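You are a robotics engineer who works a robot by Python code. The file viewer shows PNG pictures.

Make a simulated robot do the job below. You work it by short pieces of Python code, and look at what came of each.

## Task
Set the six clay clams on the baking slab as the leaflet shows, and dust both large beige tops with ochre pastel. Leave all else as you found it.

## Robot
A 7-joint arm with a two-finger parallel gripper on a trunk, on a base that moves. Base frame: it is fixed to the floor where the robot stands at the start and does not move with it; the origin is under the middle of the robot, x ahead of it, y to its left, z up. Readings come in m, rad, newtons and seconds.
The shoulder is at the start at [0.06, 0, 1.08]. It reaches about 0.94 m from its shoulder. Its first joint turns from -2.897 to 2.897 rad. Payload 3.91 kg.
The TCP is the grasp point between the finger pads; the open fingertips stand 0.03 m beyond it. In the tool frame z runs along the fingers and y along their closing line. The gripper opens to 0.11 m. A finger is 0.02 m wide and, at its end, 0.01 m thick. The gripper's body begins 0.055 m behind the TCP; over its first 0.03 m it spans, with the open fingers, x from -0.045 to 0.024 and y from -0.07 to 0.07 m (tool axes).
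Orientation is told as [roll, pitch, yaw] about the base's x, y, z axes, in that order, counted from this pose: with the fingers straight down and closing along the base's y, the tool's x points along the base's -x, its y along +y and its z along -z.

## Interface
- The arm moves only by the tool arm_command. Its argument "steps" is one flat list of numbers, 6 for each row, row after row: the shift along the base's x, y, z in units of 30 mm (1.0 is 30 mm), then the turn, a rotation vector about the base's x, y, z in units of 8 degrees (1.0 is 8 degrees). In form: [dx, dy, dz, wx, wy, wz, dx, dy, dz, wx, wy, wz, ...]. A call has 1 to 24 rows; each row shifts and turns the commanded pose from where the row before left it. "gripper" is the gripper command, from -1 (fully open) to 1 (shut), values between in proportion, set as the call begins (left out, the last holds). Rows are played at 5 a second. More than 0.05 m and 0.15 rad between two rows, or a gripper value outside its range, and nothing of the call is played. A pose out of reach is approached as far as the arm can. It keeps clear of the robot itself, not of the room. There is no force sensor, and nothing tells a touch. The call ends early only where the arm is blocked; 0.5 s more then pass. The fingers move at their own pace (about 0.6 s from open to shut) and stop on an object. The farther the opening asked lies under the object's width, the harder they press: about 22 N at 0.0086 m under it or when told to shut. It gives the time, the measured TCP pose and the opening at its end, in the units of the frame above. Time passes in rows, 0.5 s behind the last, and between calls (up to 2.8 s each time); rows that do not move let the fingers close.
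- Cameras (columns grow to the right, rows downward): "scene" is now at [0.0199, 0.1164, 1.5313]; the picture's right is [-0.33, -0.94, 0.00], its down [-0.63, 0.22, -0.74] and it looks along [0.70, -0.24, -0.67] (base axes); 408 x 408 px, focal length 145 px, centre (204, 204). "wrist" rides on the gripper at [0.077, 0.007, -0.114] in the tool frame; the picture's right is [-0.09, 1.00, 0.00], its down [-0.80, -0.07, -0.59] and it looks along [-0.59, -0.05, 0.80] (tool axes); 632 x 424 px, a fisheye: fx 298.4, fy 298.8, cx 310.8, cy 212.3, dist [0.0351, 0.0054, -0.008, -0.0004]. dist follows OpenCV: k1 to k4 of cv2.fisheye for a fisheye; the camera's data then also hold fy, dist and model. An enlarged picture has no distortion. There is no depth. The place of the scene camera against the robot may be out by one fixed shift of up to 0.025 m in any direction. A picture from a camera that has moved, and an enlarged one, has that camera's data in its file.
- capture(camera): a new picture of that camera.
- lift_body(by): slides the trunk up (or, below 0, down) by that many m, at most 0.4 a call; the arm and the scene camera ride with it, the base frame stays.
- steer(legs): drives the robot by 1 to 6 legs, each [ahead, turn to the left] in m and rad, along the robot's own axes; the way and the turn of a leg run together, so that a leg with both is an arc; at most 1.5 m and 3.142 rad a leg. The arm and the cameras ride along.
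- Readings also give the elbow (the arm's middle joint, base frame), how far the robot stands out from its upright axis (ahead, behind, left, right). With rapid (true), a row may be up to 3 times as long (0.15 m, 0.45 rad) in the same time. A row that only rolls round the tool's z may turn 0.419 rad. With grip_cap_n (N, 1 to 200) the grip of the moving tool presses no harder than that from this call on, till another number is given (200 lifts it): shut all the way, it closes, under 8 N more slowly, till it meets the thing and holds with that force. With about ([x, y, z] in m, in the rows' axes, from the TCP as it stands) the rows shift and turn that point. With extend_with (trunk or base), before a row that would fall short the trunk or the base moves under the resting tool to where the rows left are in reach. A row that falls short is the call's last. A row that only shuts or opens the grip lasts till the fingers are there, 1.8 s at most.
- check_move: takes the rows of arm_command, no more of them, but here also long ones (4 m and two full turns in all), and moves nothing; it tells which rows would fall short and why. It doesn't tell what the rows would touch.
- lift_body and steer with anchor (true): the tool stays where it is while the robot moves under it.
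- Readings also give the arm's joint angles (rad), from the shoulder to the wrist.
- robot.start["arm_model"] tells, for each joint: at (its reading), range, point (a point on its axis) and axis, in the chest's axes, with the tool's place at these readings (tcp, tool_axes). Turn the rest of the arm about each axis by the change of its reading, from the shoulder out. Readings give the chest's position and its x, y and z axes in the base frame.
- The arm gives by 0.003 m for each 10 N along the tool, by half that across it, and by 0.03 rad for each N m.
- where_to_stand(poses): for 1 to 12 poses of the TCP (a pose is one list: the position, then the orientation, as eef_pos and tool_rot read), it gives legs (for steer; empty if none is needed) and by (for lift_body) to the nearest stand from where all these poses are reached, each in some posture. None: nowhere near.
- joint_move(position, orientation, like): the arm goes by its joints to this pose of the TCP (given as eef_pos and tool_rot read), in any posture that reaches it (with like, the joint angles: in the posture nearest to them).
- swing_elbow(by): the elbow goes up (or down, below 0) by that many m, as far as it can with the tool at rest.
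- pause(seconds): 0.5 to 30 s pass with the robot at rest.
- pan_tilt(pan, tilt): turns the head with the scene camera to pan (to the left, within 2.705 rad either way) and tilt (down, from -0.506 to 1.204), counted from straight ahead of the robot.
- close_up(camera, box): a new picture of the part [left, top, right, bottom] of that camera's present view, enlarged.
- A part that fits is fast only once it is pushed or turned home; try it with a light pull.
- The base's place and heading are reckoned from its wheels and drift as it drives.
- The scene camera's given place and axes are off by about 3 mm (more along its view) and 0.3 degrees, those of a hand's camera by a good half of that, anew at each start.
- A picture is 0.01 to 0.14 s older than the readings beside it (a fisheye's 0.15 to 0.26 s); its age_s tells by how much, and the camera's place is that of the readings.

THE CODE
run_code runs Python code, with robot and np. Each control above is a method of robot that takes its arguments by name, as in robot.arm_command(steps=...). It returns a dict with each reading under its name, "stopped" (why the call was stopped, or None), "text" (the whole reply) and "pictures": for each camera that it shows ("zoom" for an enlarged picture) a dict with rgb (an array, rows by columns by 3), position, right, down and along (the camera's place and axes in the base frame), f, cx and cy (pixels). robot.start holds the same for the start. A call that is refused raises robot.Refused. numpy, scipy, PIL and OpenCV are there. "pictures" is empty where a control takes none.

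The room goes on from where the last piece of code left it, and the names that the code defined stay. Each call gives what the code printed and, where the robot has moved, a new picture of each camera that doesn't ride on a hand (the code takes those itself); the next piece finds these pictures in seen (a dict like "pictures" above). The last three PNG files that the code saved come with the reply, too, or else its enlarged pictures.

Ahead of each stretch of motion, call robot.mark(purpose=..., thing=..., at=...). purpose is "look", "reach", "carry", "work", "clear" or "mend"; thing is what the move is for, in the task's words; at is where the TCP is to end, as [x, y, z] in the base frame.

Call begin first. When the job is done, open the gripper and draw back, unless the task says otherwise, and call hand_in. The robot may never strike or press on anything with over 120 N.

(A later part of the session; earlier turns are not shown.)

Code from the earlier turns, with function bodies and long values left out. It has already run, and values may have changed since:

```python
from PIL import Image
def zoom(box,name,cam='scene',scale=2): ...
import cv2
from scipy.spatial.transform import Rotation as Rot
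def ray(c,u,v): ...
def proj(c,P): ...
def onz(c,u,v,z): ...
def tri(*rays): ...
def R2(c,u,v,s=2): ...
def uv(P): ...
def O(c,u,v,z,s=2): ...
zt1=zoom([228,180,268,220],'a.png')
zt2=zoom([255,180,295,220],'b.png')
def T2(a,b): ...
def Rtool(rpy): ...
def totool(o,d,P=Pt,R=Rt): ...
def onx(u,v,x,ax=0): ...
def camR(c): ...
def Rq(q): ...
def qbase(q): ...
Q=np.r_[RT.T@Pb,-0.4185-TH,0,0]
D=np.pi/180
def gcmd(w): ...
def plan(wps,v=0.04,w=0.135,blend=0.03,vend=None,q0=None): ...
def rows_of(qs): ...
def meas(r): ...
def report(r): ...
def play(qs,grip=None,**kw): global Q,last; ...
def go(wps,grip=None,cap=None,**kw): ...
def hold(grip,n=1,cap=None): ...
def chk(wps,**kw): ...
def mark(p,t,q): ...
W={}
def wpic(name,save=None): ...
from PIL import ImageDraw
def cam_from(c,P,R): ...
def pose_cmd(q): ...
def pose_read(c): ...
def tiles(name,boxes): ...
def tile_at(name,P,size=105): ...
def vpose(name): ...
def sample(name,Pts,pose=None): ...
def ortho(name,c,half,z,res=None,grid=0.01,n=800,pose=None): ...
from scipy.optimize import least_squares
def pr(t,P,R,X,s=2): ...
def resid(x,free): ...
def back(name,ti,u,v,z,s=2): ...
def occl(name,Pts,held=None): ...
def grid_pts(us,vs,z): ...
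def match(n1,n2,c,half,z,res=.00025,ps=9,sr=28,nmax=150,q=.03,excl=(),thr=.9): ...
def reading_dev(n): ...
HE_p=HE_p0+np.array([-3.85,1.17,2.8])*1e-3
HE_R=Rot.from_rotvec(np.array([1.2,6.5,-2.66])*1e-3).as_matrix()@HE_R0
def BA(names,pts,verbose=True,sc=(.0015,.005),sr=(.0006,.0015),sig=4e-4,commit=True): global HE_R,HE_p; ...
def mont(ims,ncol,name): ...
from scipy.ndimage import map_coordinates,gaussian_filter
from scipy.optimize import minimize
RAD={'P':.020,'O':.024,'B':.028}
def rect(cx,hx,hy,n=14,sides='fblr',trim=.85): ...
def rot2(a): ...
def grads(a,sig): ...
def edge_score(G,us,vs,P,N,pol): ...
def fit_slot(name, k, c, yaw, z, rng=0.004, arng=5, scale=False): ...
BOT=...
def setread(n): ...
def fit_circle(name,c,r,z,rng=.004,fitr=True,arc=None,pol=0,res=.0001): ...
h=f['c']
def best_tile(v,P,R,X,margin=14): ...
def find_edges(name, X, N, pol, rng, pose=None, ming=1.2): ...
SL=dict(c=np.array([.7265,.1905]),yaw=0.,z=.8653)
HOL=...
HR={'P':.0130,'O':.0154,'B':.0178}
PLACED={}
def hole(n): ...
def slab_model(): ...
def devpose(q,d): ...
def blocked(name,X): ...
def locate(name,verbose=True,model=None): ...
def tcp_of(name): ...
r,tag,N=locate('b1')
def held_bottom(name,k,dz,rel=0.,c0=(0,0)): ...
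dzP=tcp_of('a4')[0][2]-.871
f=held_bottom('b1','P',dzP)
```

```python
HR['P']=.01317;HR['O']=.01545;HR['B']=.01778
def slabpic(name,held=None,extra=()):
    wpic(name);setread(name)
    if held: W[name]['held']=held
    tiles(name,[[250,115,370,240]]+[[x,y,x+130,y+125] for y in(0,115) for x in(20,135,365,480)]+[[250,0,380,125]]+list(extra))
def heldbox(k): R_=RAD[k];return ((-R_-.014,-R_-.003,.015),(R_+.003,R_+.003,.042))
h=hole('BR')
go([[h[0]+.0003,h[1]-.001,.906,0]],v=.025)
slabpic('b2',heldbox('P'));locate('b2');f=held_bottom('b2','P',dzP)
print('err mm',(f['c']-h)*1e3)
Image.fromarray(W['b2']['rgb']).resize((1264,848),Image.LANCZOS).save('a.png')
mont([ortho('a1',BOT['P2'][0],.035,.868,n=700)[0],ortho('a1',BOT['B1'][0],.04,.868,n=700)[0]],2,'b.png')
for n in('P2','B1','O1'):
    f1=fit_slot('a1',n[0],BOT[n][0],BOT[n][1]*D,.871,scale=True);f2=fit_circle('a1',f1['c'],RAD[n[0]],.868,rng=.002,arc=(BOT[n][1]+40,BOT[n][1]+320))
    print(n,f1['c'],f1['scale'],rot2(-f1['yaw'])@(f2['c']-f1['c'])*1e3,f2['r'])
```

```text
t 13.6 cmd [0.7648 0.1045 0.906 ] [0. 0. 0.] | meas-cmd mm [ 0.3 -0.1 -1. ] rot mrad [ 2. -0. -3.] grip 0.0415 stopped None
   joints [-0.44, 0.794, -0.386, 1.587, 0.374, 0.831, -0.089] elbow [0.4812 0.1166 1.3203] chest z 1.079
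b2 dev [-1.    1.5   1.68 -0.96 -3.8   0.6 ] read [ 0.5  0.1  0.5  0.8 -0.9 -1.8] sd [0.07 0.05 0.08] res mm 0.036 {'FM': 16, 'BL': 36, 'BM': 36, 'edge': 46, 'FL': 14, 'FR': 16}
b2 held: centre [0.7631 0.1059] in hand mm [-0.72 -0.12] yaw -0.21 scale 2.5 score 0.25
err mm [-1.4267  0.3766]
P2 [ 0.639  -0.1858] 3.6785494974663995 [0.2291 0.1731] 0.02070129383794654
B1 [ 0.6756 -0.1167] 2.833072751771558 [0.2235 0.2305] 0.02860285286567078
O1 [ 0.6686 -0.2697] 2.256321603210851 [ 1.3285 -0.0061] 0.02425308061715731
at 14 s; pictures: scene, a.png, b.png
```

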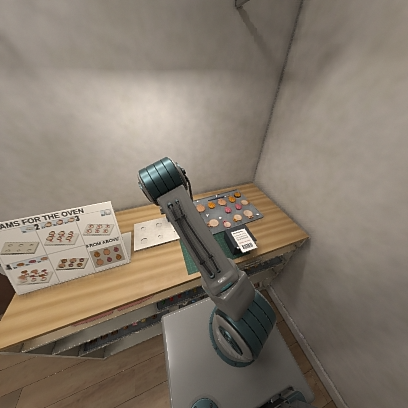

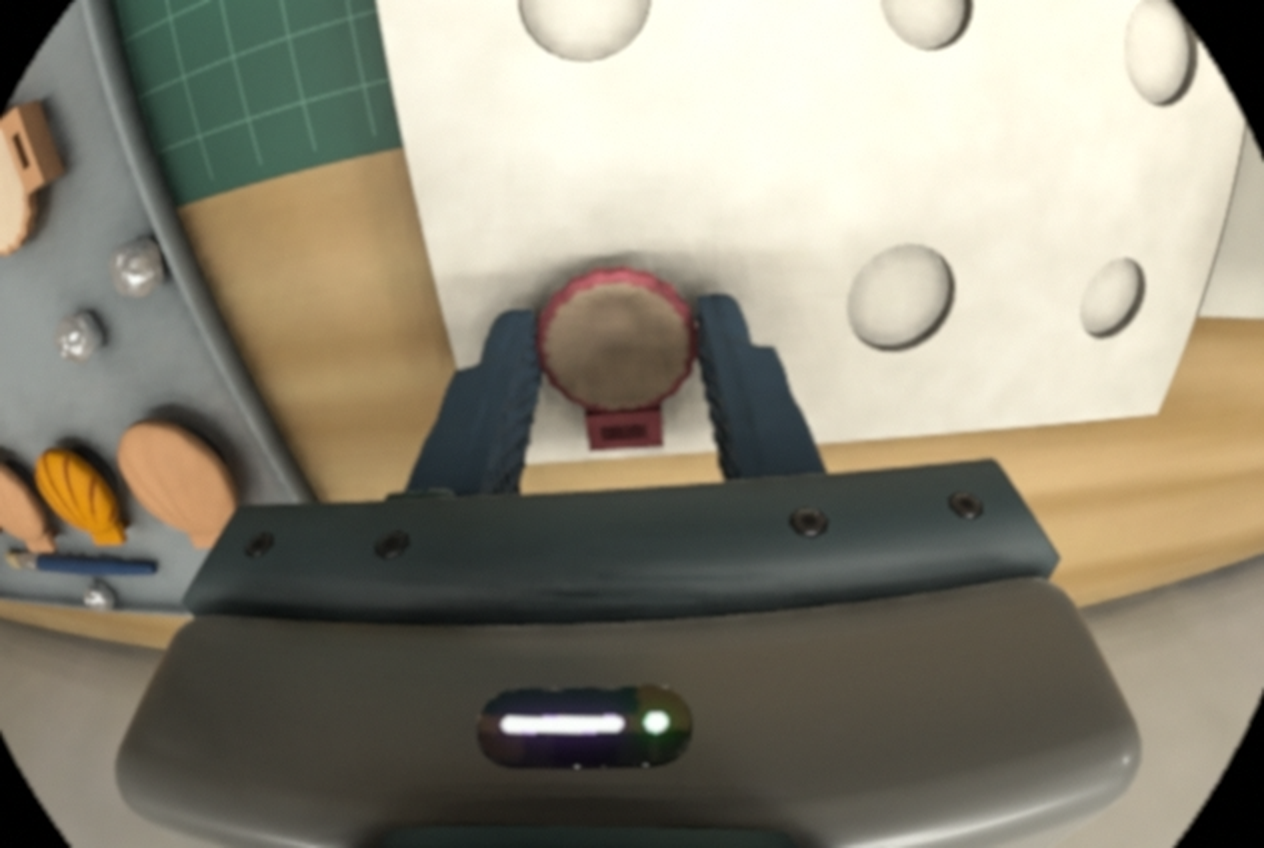

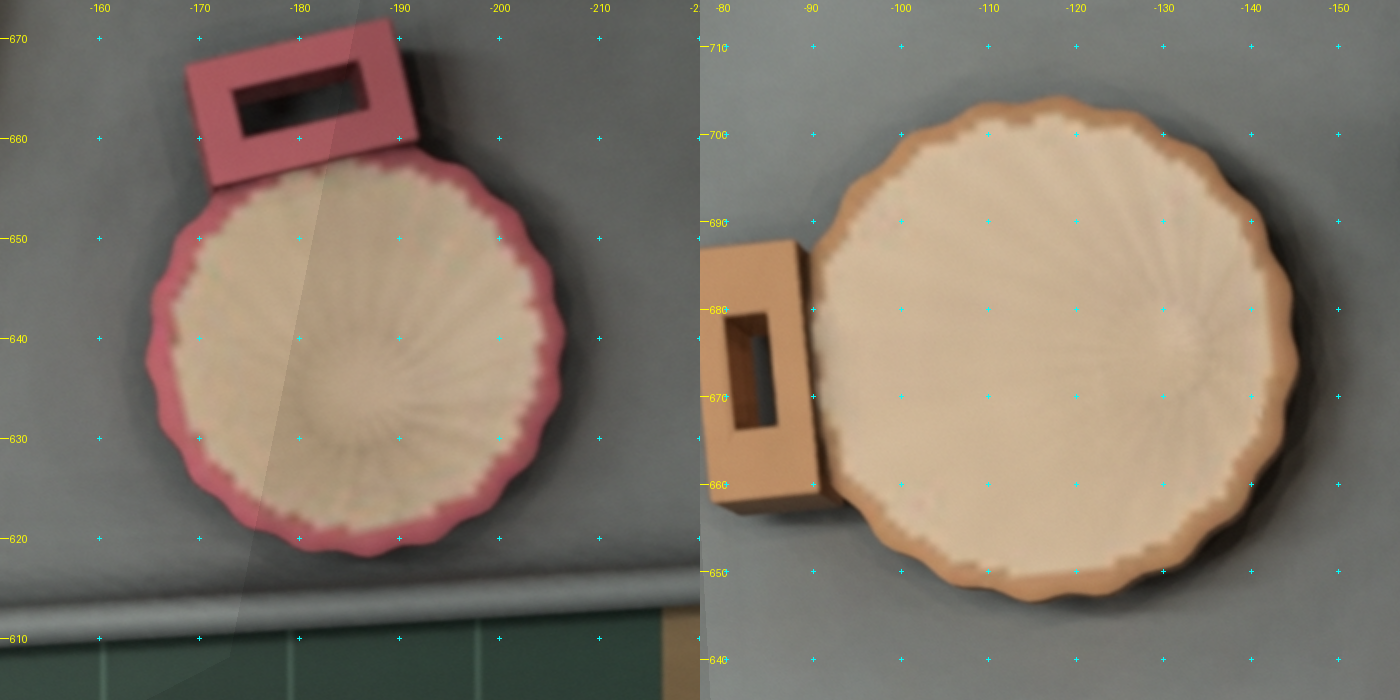

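```python
q=Q.copy();q[0]+=.0011;q[1]-=.0004
go([[q[0],q[1],.902,0],[q[0],q[1],.895,0]],v=.005,blend=.002)
slabpic('b3',heldbox('P'));locate('b3');f=held_bottom('b3','P',dzP)
print('err mm',(f['c']-h)*1e3,'tcp z',tcp_of('b3')[0][2])
mont([Image.fromarray(W[n]['tiles'][0]['rgb']) for n in('b2','b3')],2,'a.png')
```

```text
t 14.6 cmd [0.7659 0.1041 0.895 ] [0. 0. 0.] | meas-cmd mm [-1.5 -1.   2.1] rot mrad [ 0.  0. -5.] grip 0.0416 stopped None
   joints [-0.435, 0.812, -0.379, 1.587, 0.377, 0.817, -0.091] elbow [0.4821 0.1177 1.3145] chest z 1.0805
b3 dev [-1.16  1.18  4.03 -0.63 -3.17  0.36] read [-1.6 -0.6  2.5 -0.8 -0.1 -2.9] sd [0.06 0.04 0.08] res mm 0.037 {'FM': 16, 'BL': 36, 'BM': 36, 'edge': 42, 'FL': 10, 'FR': 16}
b3 held: centre [0.763  0.1051] in hand mm [-1.76 -0.22] yaw -0.66 scale 5.8 score 0.16
err mm [-1.5209 -0.4377] tcp z 0.8990348038408403
at 15 s; pictures: scene, a.png
```

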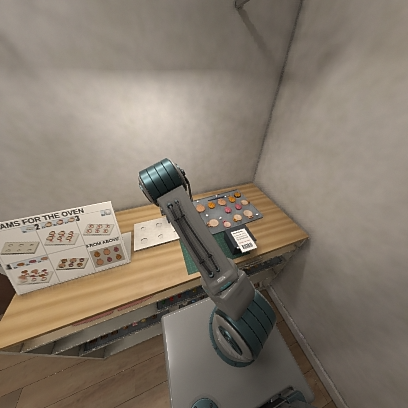

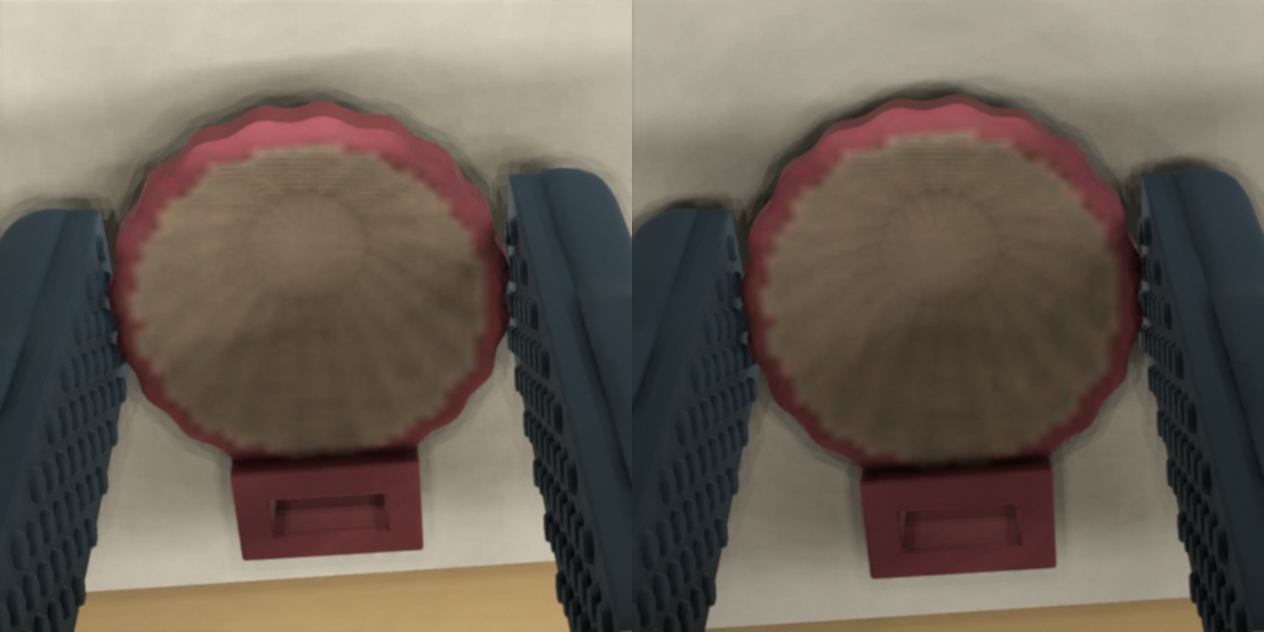

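```python
ta,tb=W['b2']['tiles'][0],W['b3']['tiles'][0]
def big(t,box,s=4): return Image.fromarray(t['rgb']).point(lambda v:min(255,int(v*1.5))).crop(box).resize(((box[2]-box[0])*s,(box[3]-box[1])*s),Image.LANCZOS)
mont([big(t,(90,70,530,330),3) for t in(ta,tb)],1,'a.png')
mont([big(t,(200,420,460,600),4) for t in(ta,tb)],1,'b.png')
z_=zoom([165,205,205,245],'c.png',scale=2)
```

```text
at 15 s; pictures: a.png, b.png, c.png
```

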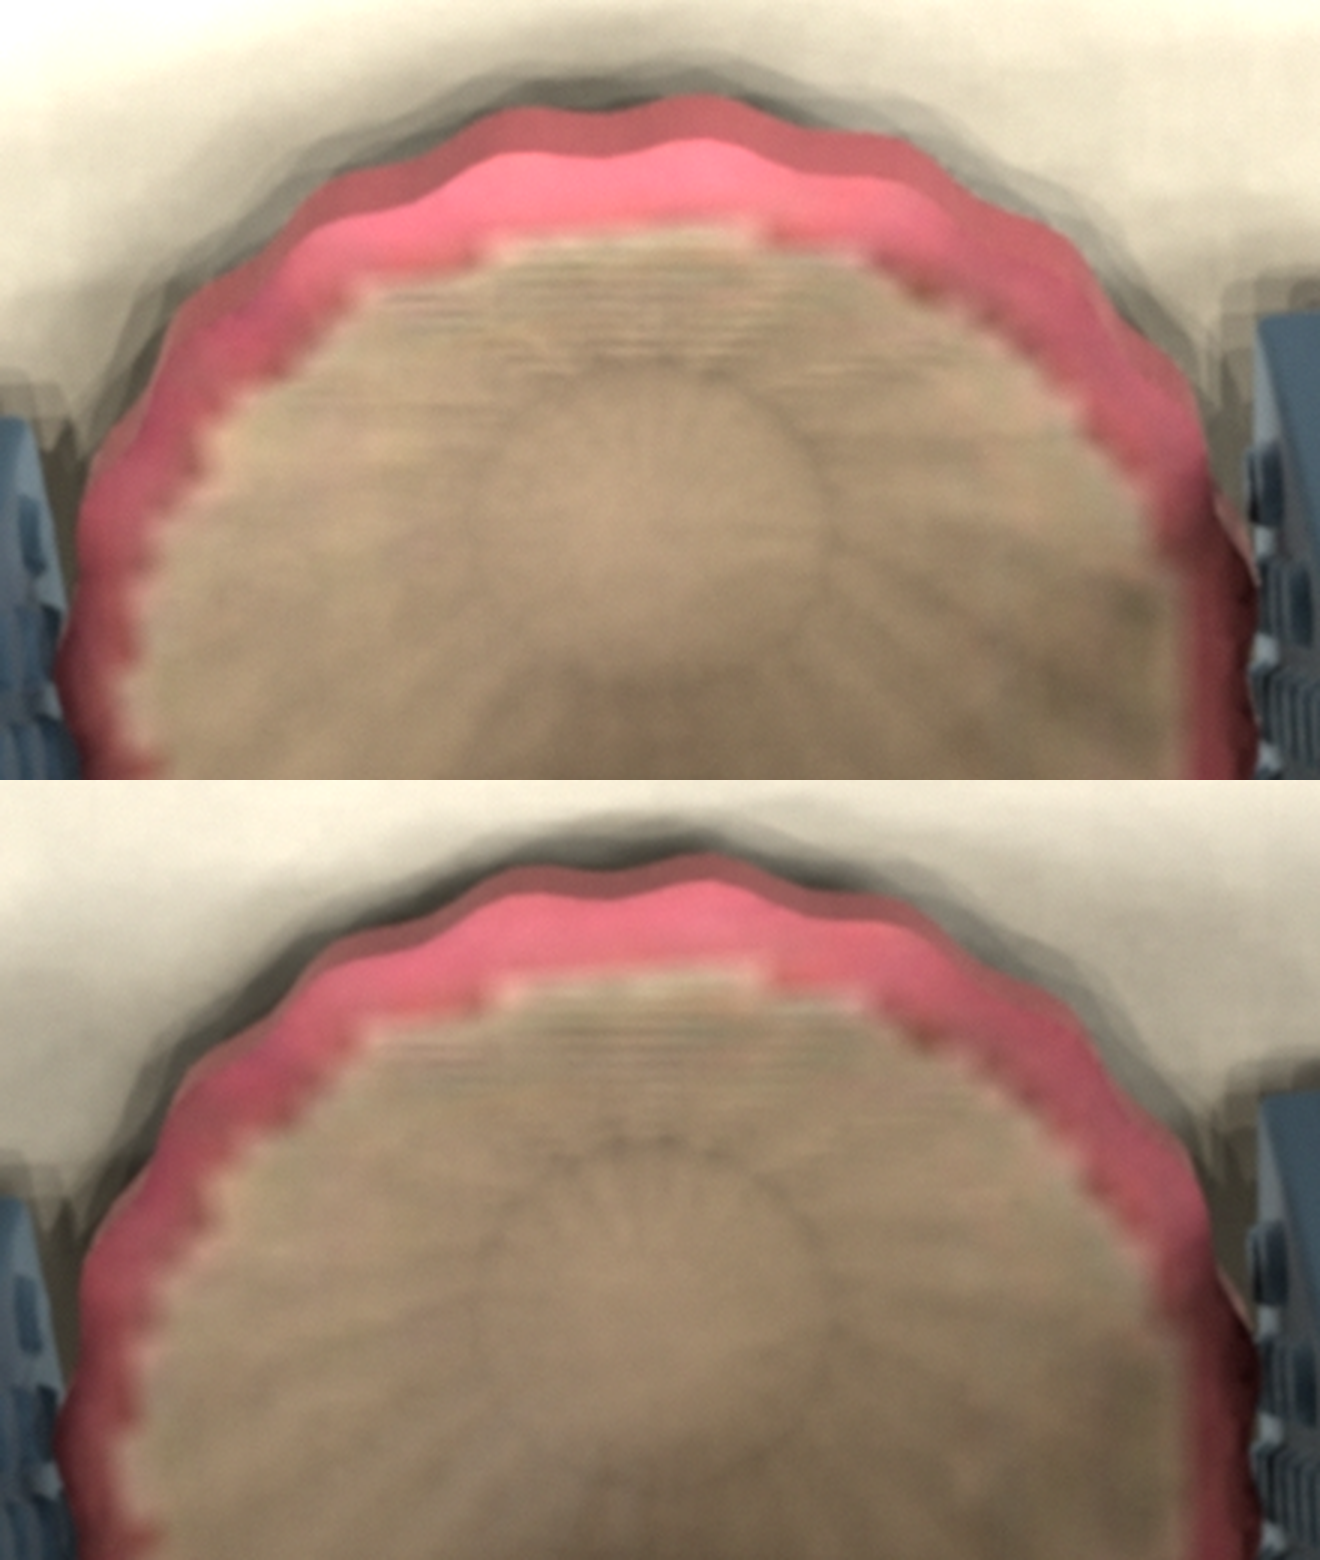

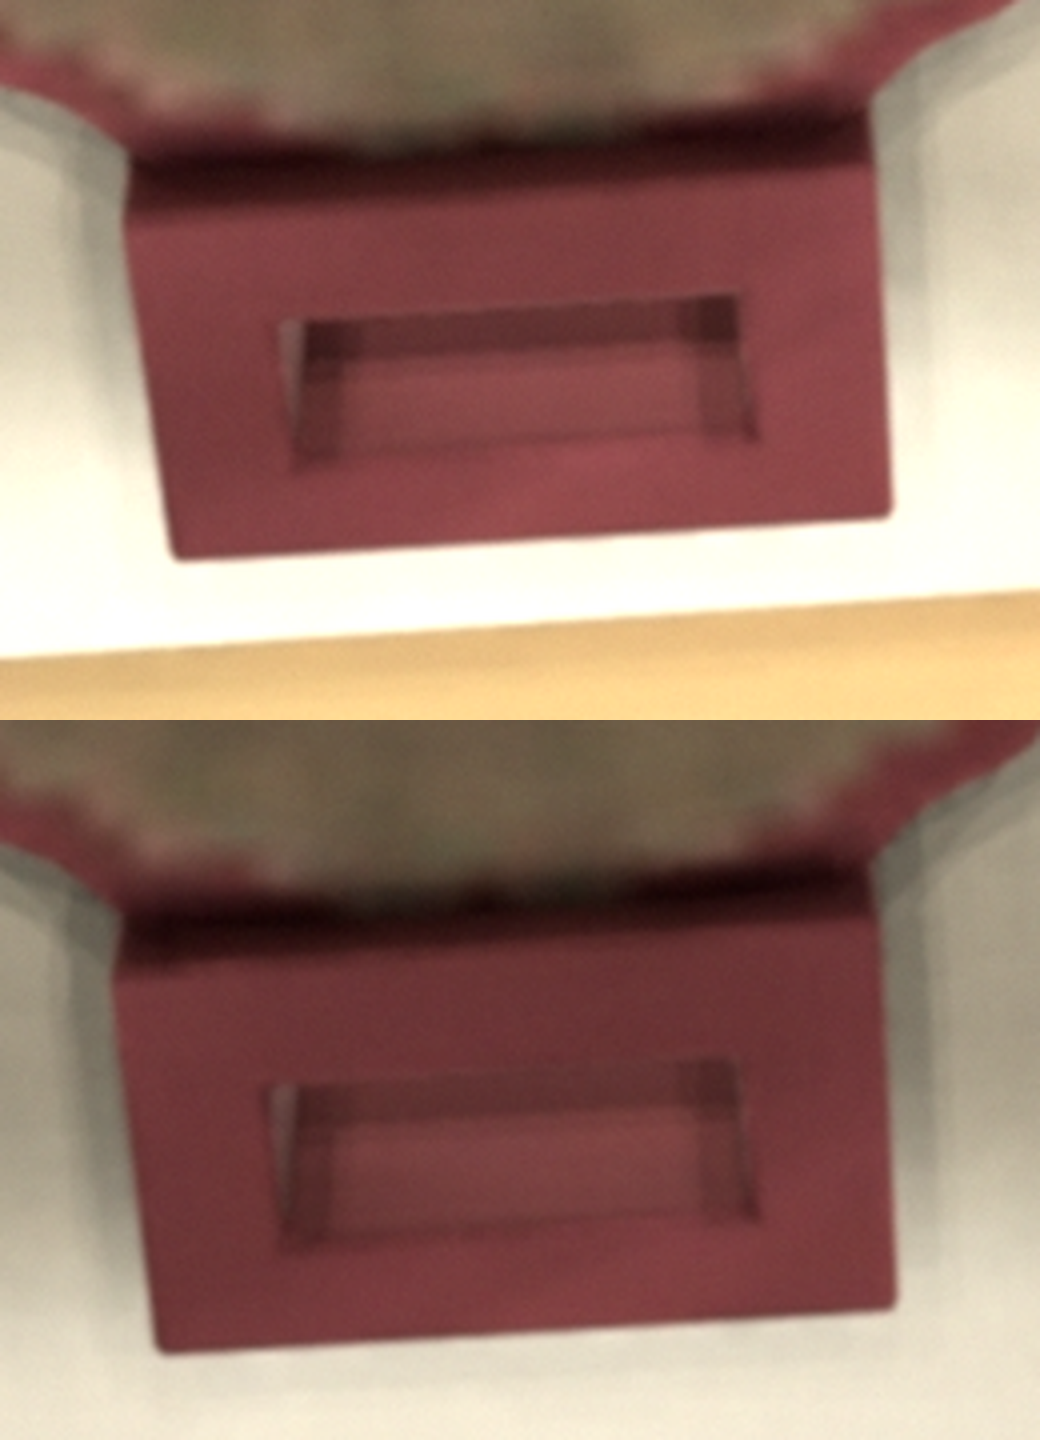

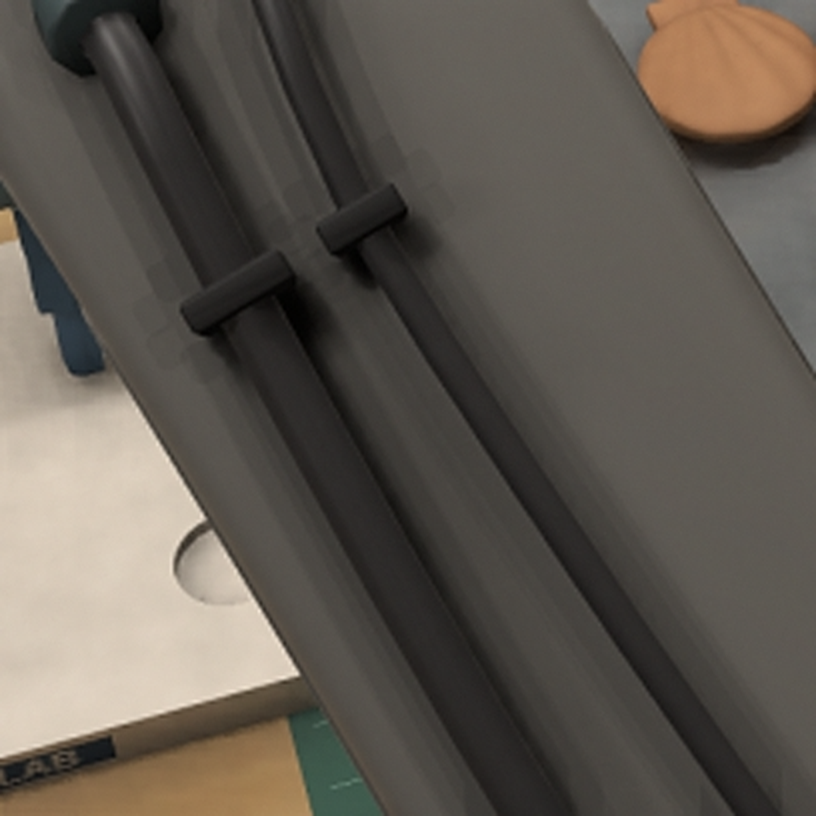

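```python
A_=[(200+125/4,420+215/4),(200+873/4,420+160/4),(200+175/4,420+561/4),(200+893/4,420+516/4),(90+700/3,70+139/3),(90+520/3,70+152/3),(90+757/3,70+228/3),(90+700/3,70+94/3)]
B_=[(200+113/4,420+260/4),(200+877/4,420+192/4),(200+158/4,420+635/4),(200+897/4,420+588/4),(90+705/3,70+101/3),(90+523/3,70+113/3),(90+762/3,70+181/3),(90+705/3,70+73/3)]
zh=[0,0,0,0,-.003,-.003,-.0045,-.0063]
cb=cam_from(ta,HE_p,HE_R)
X=[]
for p,z in zip(A_,zh):
    o,d=ray(cb,*p);X.append(o+d*(dzP-z-o[2])/d[2])
X=np.array(X);print(X*1e3)
cen=np.array([0.0006,-.0002,dzP+.0045])
def mv(x,P): return (P-cen)@Rot.from_rotvec(x[3:]).as_matrix().T+cen+x[:3]
s=least_squares(lambda x:np.r_[(proj(cb,mv(x,X))-np.array(B_)).ravel(),x[:3]/.001],np.zeros(6),x_scale=1e-3);print(s.x[:3]*1e3,s.x[3:]/D,s.fun.round(1))
T,Rt_=tcp_of('b3')
for nm,p in [('foot near',(.0006+.0125,0,dzP+.018)),('foot far',(.0006-.0125,0,dzP+.018)),('hinge under',(-.030,0,dzP+.010))]:
    Y=T+Rt_@mv(s.x,np.array(p));print(nm,(Y-np.r_[h,SL['z']])*1e3)
# tray floor and the foot, from earlier views
t=W['a3']['tiles'];mont([Image.fromarray(t[i]['rgb']) for i in(3,-1)],2,'a.png')
i=tile_at('b3',[.676,-.117,.86],80);i2=tile_at('b3',[.815,-.09,.86],90);mont([Image.fromarray(W['b3']['tiles'][j]['rgb']) for j in(i,i2)],2,'b.png')
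```

```text
[[-17.8164 -10.382   18.8618]
 [-17.7665  10.0819  18.8618]
 [-29.9688 -10.4635  18.8618]
 [-30.1137  10.0486  18.8618]
 [ 20.6447   3.0889  21.8618]
 [ 20.7175  -2.6388  21.8618]
 [ 16.9006   4.6176  23.3618]
 [ 20.8515   3.1065  25.1618]]
[ 0.7166  0.0385 -1.1773] [ 1.6677 -7.9689  0.5043] [-0.3 -2.1  0.4 -0.7 -0.2  1.3  0.6 -0.1 -0.  -1.3  0.9 -1.  -0.7  5.7
 -0.6 -1.9  0.7  0.  -1.2]
foot near [-11.4622  -0.5213  -3.5907]
foot far [13.2844 -0.679  -0.0435]
hinge under [30.0678 -0.5515 10.4404]
at 15 s; pictures: a.png, b.png
```

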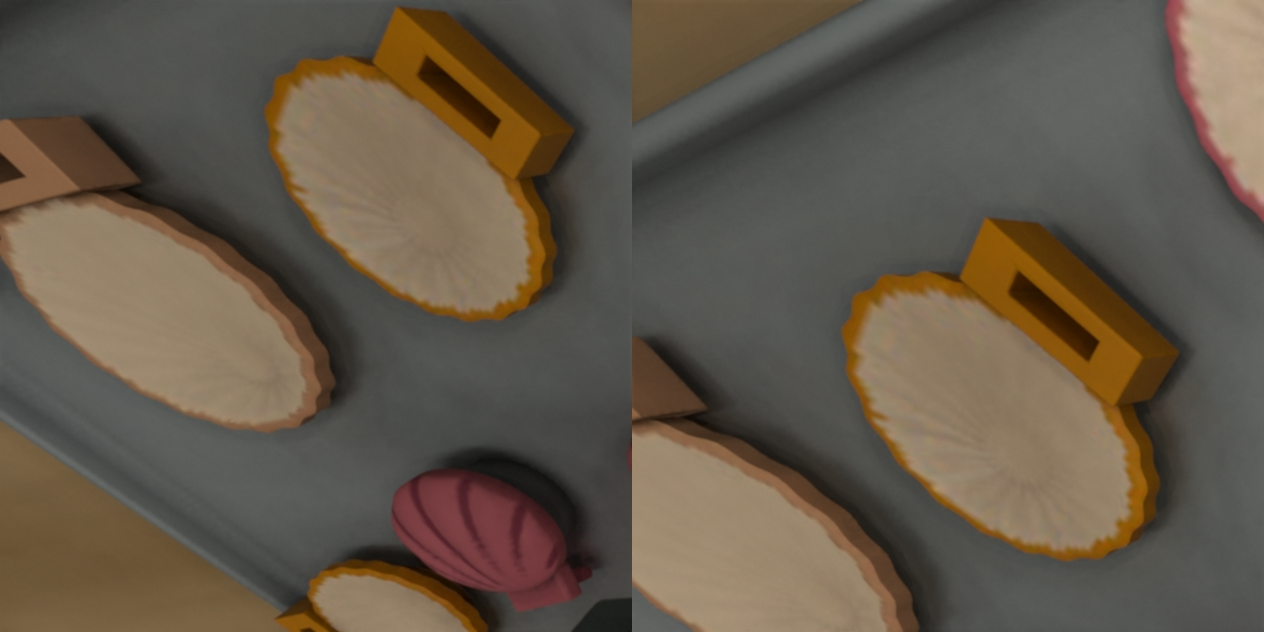

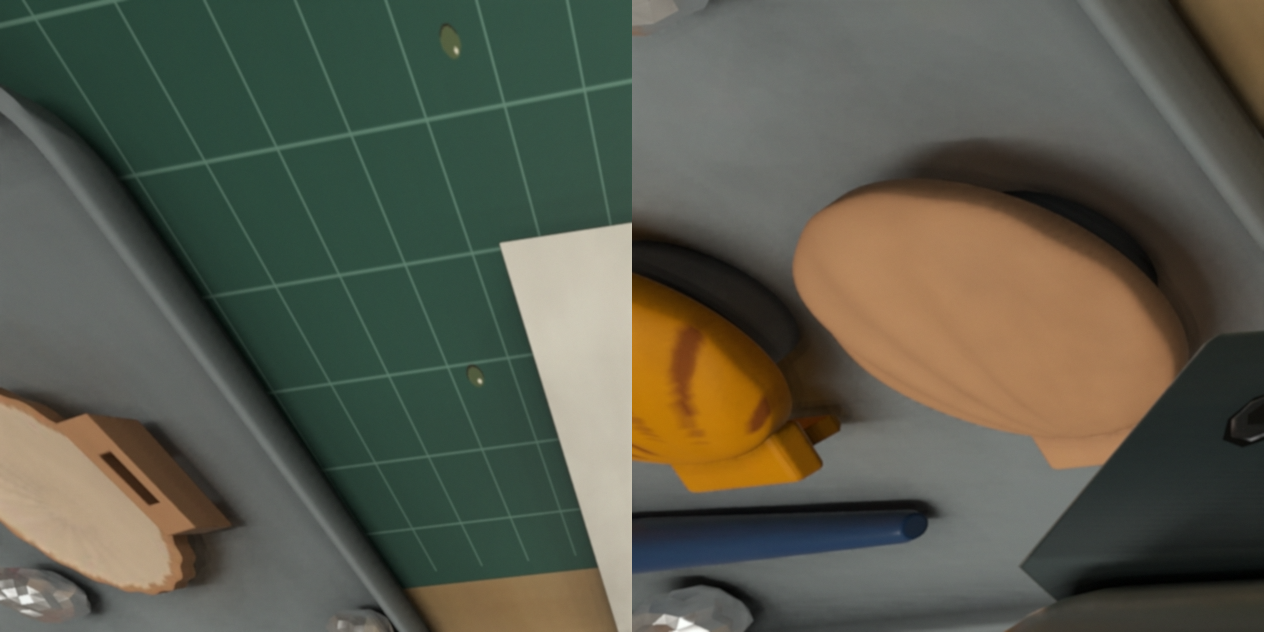

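```python
mark('mend','pink clam bottom',[.764,.104,.895])
q=Q.copy()
go([[q[0]-.0022,q[1]+.0003,q[2]+.0016,0],[q[0]-.0024,q[1]+.0003,q[2]-.0005,0]],v=.003,blend=.0005)
slabpic('b4',heldbox('P'));locate('b4');print(tcp_of('b4')[0]-np.r_[h,0])
mont([Image.fromarray(W[n]['tiles'][0]['rgb']).point(lambda v:min(255,int(v*1.3))) for n in('b2','b3','b4')],3,'a.png')
```

```text
t 15.3 cmd [0.7635 0.1044 0.8945] [0. 0. 0.] | meas-cmd mm [ 0.6 -1.4  2.6] rot mrad [ 2. -7. -4.] grip 0.0413 stopped None
   joints [-0.435, 0.806, -0.377, 1.595, 0.379, 0.806, -0.094] elbow [0.4855 0.1159 1.3163] chest z 1.0795
b4 dev [ 0.63  1.25  3.26 -0.1  -5.26  0.8 ] read [ 0.3 -1.2  3.3  1.7 -6.  -3.4] sd [0.06 0.04 0.08] res mm 0.028 {'FM': 17, 'BL': 36, 'BM': 36, 'edge': 42, 'FL': 10, 'FR': 16}
[-0.0004  0.0002  0.8978]
at 15 s; pictures: scene, a.png
```

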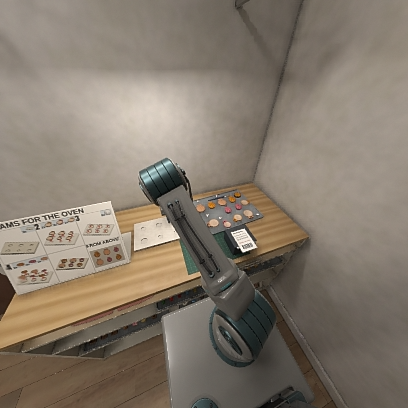

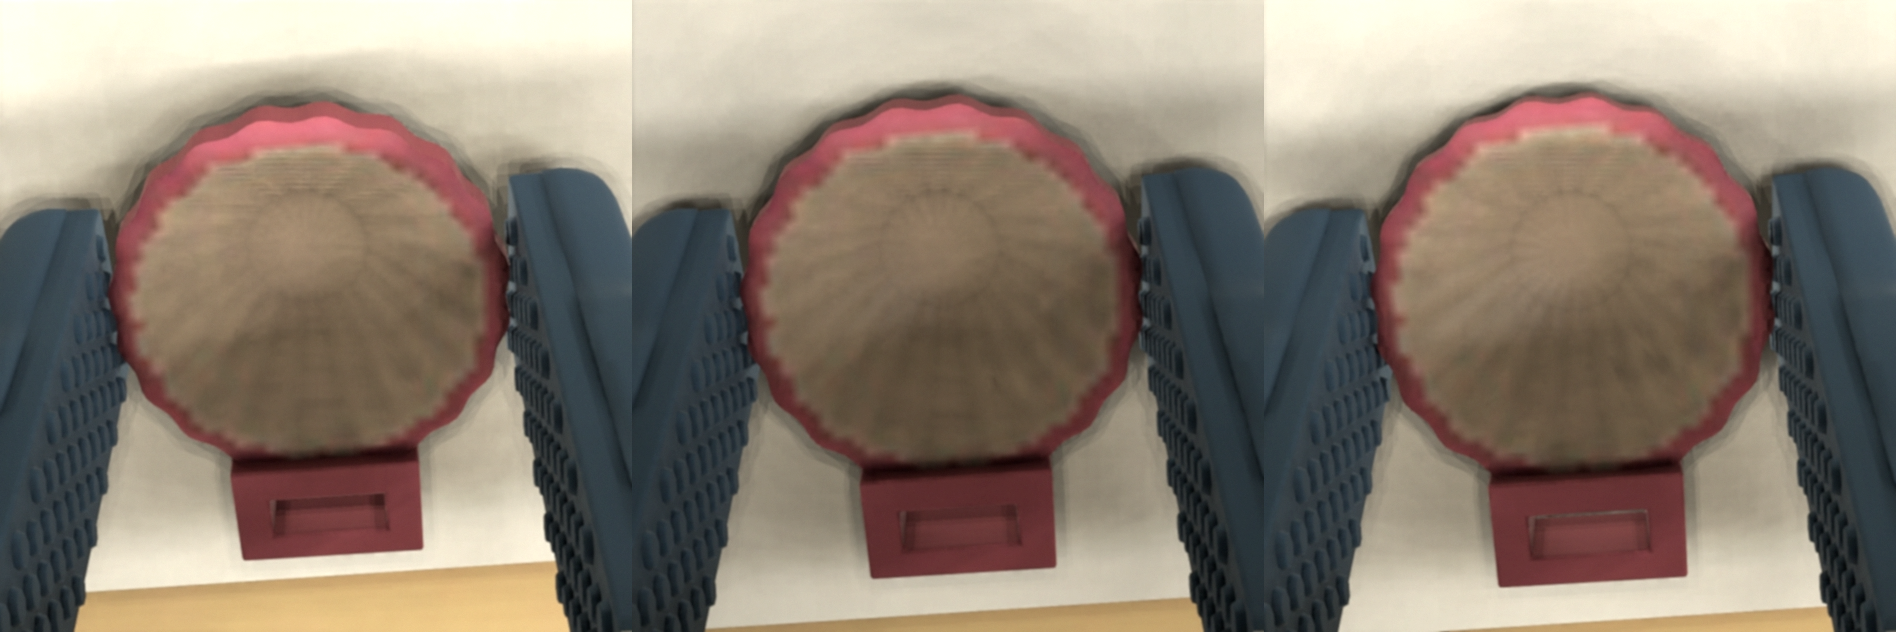

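```python
def gam(a,g=.55): return Image.fromarray((255*(a/255.)**g).astype(np.uint8))
def rview(name,P,half,n=600,g=.6,pose=None):
    # upright view toward P from this camera
    C,R=pose or vpose(name);P=np.array(P);d=P-C;d/=np.linalg.norm(d);r=np.cross(d,[0,0,1.]);r/=np.linalg.norm(r);dn=np.cross(d,r)
    s=(np.arange(n)+.5)/n*2*half-half
    return gam(sample(name,P+s[None,:,None]*r+s[:,None,None]*dn,pose),g)
mont([rview('a3',[.776,-.378,.863],.04),rview('a2',[.776,-.378,.863],.04),rview('a3',[.668,-.269,.863],.04),rview('a3',[.678,-.345,.863],.04)],2,'a.png')
mont([gam(zt1['rgb'][170:260,210:310]).resize((700,630),Image.LANCZOS),gam(zt2['rgb'][165:255,260:360]).resize((700,630),Image.LANCZOS)],2,'b.png')
mont([rview('b1',[.676,-.117,.863],.045),rview('b1',[.639,-.186,.863],.04)],2,'c.png')
```

```text
at 15 s; pictures: a.png, b.png, c.png
```

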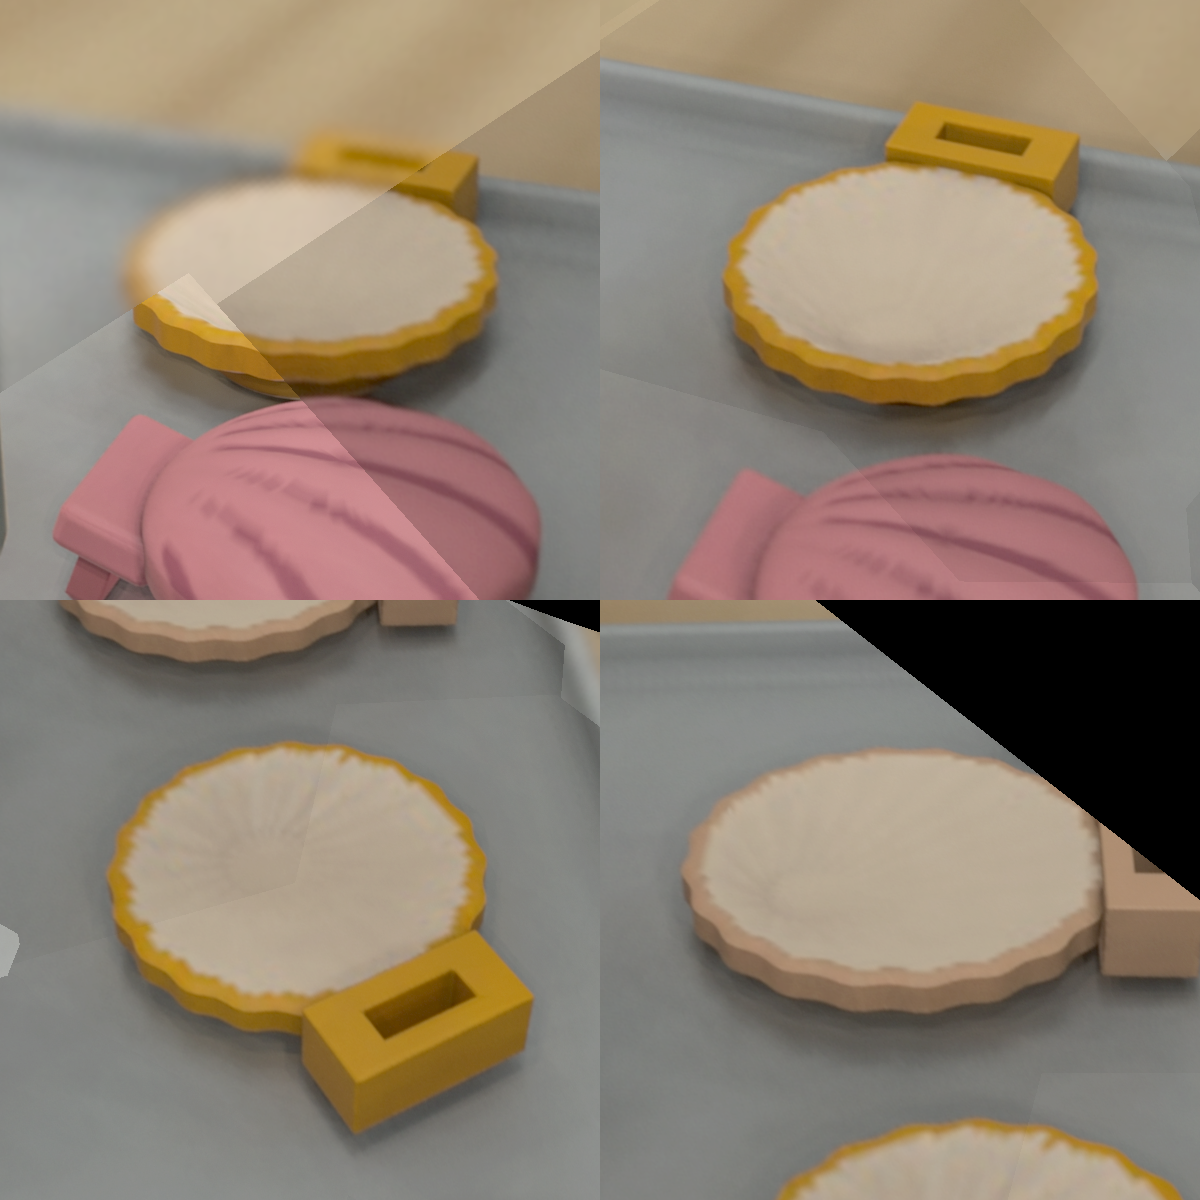

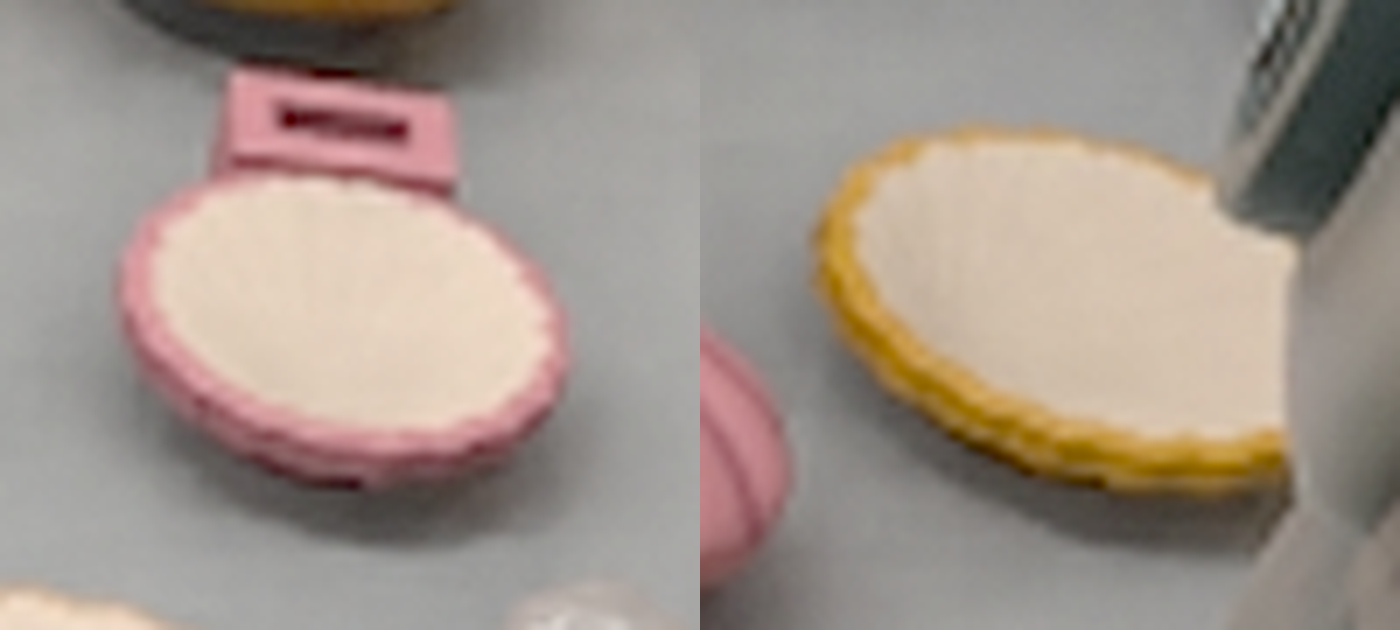

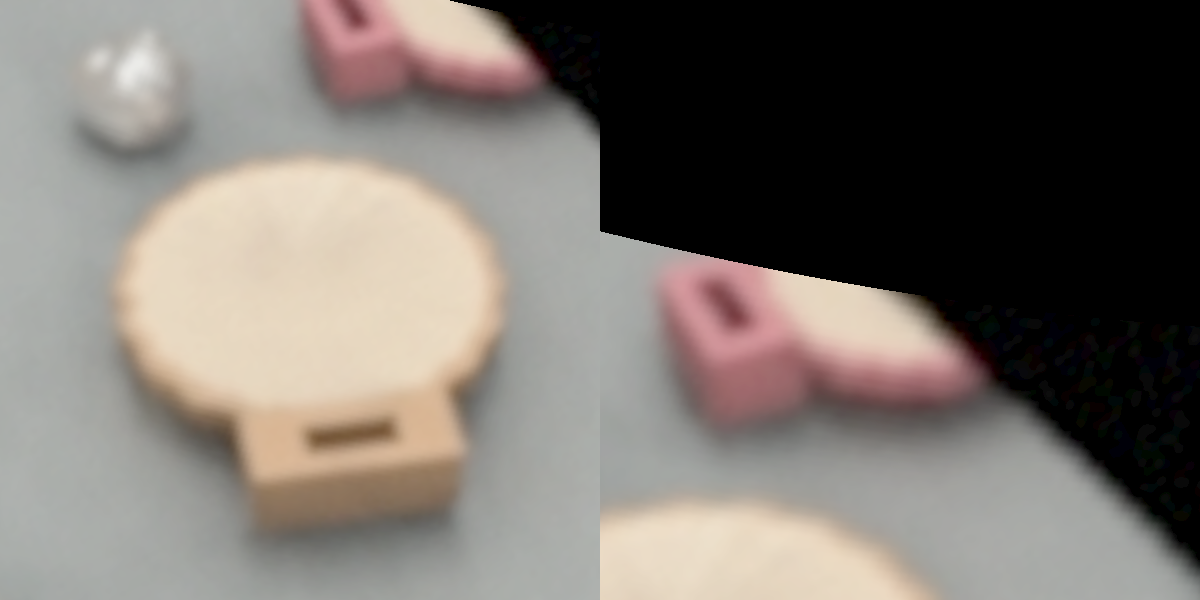

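```python
def hp(a,s1=2,s2=14):
    g=np.log(a.mean(2)+5.);return gaussian_filter(g,s1)-gaussian_filter(g,s2)
for c,half in [((.705,-.215),(.015,.025)),((.705,-.075),(.012,.02)),((.755,-.20),(.02,.012)),((.765,-.07),(.012,.02))]:
    out=[]
    zs_=np.arange(.849,.862,.001)
    for z in zs_:
        A=[hp(ortho(n,c,half,z,res=.0002,grid=None)[1]) for n in('a1','a3')]
        A=[np.clip(a,-.015,.015) for a in A]
        out.append(np.corrcoef(A[0].ravel(),A[1].ravel())[0,1])
    print(c,zs_[np.argmax(out)],np.round(out,2))
im1=ortho('b3',hole('BL'),.02,SL['z'],n=600,grid=.005)[0];im2=ortho('b3',hole('BM'),.02,SL['z'],n=600,grid=.005)[0]
print(vpose('b3')[0])
mont([im1,im2],2,'a.png')
# foot of the orange bottom in a3, on the plane of the tray floor
f=fit_slot('a2','O',(.776,-.380),-86*D,.871,rng=.008);print(f['c'],f['yaw']/D,f['score']);BOT['O2']=(f['c'],f['yaw']/D)
mont([gam(np.array(ortho('a3',f['c'],.03,z,n=600,grid=.005)[0])) for z in(.853,.8555)],2,'b.png')
```

```text
(0.705, -0.215) 0.856 [0.14 0.18 0.22 0.26 0.31 0.34 0.36 0.37 0.36 0.34 0.31 0.29 0.27 0.25]
(0.705, -0.075) 0.862 [0.33 0.34 0.35 0.36 0.37 0.37 0.38 0.39 0.4  0.41 0.42 0.43 0.44 0.44]
(0.755, -0.2) 0.849 [-0.08 -0.08 -0.08 -0.08 -0.08 -0.09 -0.11 -0.12 -0.14 -0.15 -0.16 -0.16
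 -0.16 -0.16]
(0.765, -0.07) 0.853 [ 0.18  0.17  0.17  0.18  0.19  0.18  0.17  0.13  0.09  0.06  0.02 -0.
 -0.02 -0.03]
[0.6915 0.113  1.0097]
[ 0.7745 -0.3785] -88.04411916156148 0.21990893620834576
at 15 s; pictures: a.png, b.png
```

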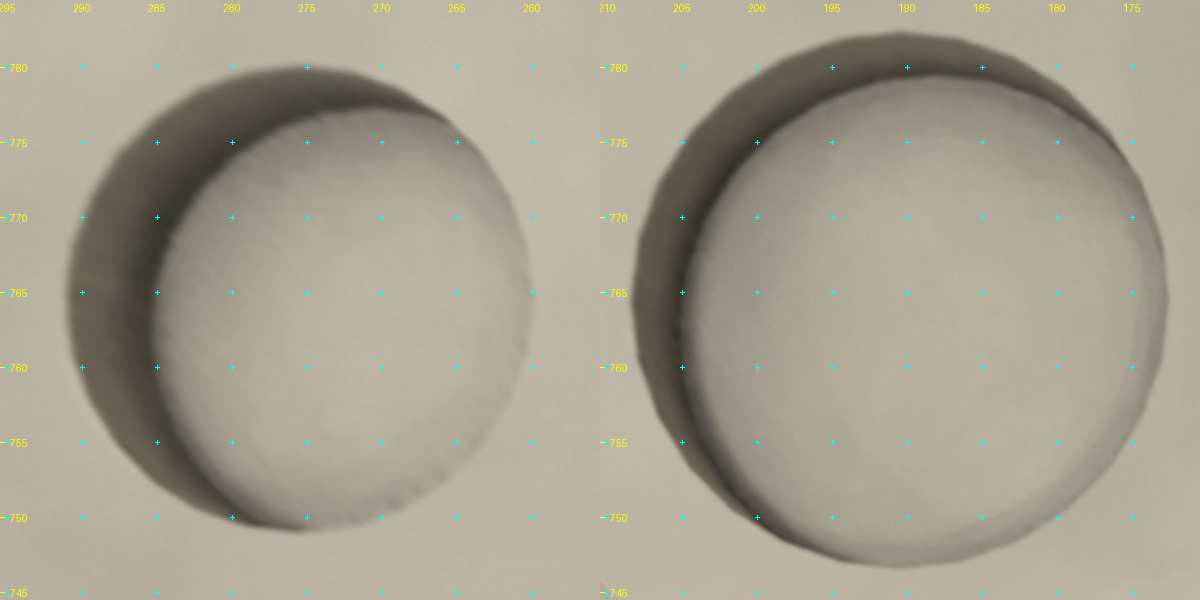

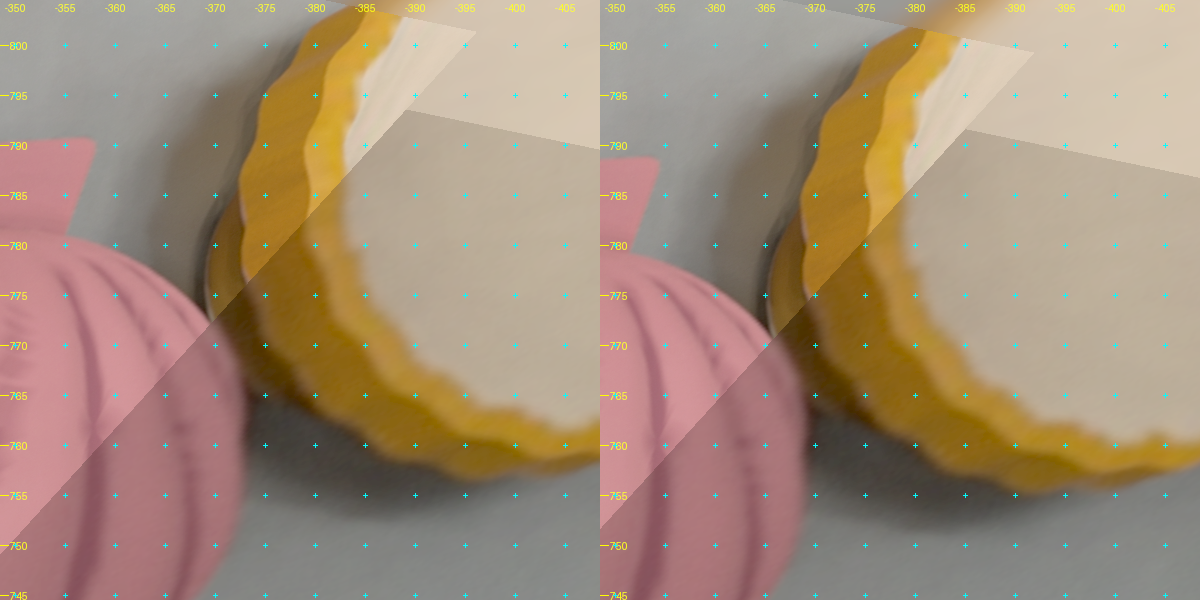

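```python
q=Q.copy()
go([[q[0]-.0006,q[1],q[2]+.0026,0],[q[0]-.0016,q[1],q[2]+.0026,0]],v=.003,blend=.0005)
slabpic('b5',heldbox('P'));locate('b5');print(tcp_of('b5')[0]-np.r_[h,0])
mont([Image.fromarray(W[n]['tiles'][0]['rgb']).point(lambda v:min(255,int(v*1.3))) for n in('b4','b5')],2,'a.png')
```

```text
t 16.1 cmd [0.7619 0.1044 0.8971] [0. 0. 0.] | meas-cmd mm [ 0.5 -2.2  0.1] rot mrad [ 2. -5. -2.] grip 0.0413 stopped None
   joints [-0.436, 0.803, -0.379, 1.604, 0.379, 0.805, -0.094] elbow [0.4817 0.1165 1.3208] chest z 1.0794
b5 dev [ 1.16  0.84  0.7   1.03 -7.24  0.74] read [ 0.6 -1.8  1.   1.1 -4.9 -1.2] sd [0.06 0.04 0.08] res mm 0.036 {'FM': 18, 'BL': 36, 'BM': 36, 'edge': 42, 'FL': 12, 'FR': 18}
[-0.0014 -0.0003  0.8978]
at 16 s; pictures: scene, a.png
```

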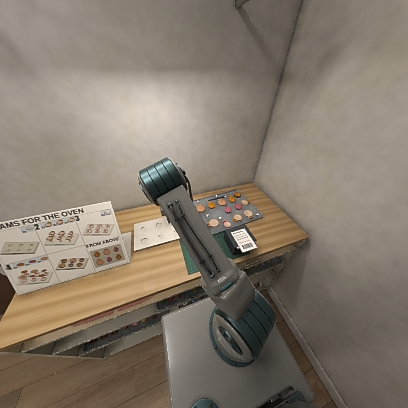

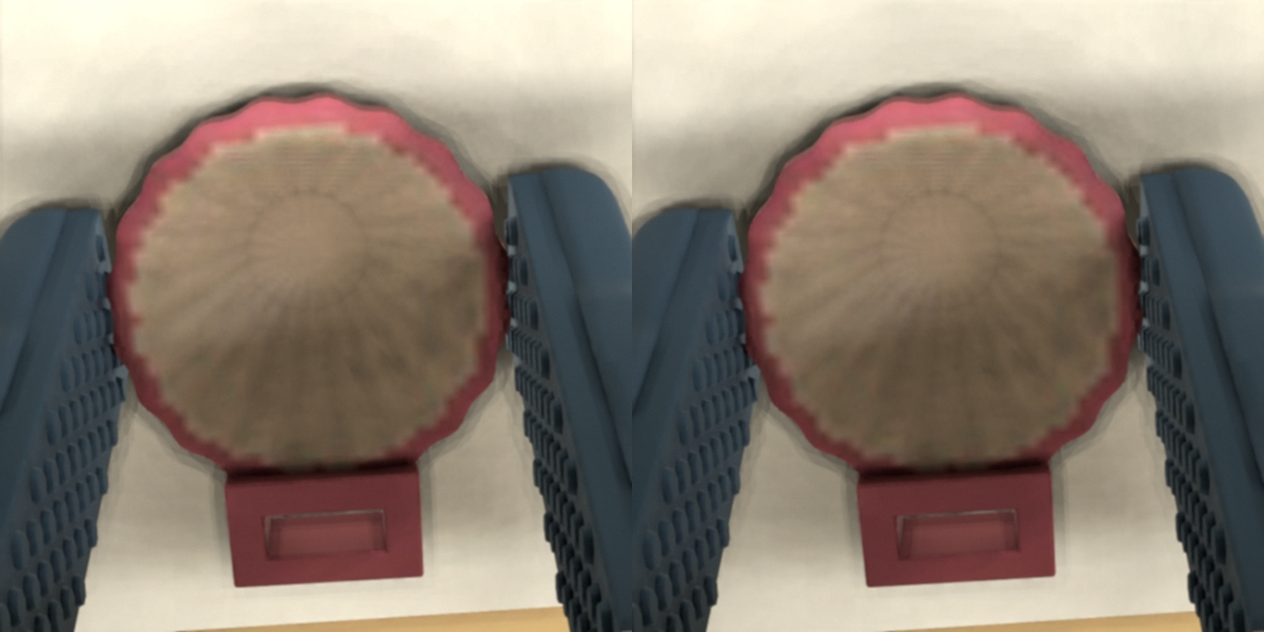

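```python
hold(.050,1)
slabpic('b6',heldbox('P'));locate('b6');print(tcp_of('b6')[0]-np.r_[h,0])
mont([Image.fromarray(W[n]['tiles'][0]['rgb']).point(lambda v:min(255,int(v*1.3))) for n in('b2','b6')],2,'a.png')
for z in(.8753,.8803):
    f=fit_slot('b6','P',h,0,z,scale=True);print(z,(f['c']-h)*1e3,f['yaw']/D,f['scale'],f['score'])
f['im'].save('b.png')
```

```text
t 16.7 cmd [0.7619 0.1044 0.8971] [0. 0. 0.] | meas-cmd mm [-0.5 -0.3 -0.9] rot mrad [ 4.  3. -1.] grip 0.0506 stopped None
   joints [-0.435, 0.805, -0.375, 1.6, 0.379, 0.813, -0.096] elbow [0.4877 0.1118 1.3168] chest z 1.0795
b6 dev [-0.91  0.96  0.42  2.85  0.6   1.11] read [-0.7 -0.3  0.   4.2  3.  -0.6] sd [0.06 0.04 0.08] res mm 0.035 {'FM': 19, 'BL': 36, 'BM': 36, 'edge': 40, 'FL': 12, 'FR': 18}
[-0.0035 -0.0001  0.8975]
0.8753 [ 0.8419 -0.489 ] -0.7214853038416107 1.6066770907829753 0.2216142303305569
0.8803 [-3.0836 -0.6678] -0.4376666010013457 0.5935077983431112 0.24074811037232585
at 17 s; pictures: scene, a.png, b.png
```

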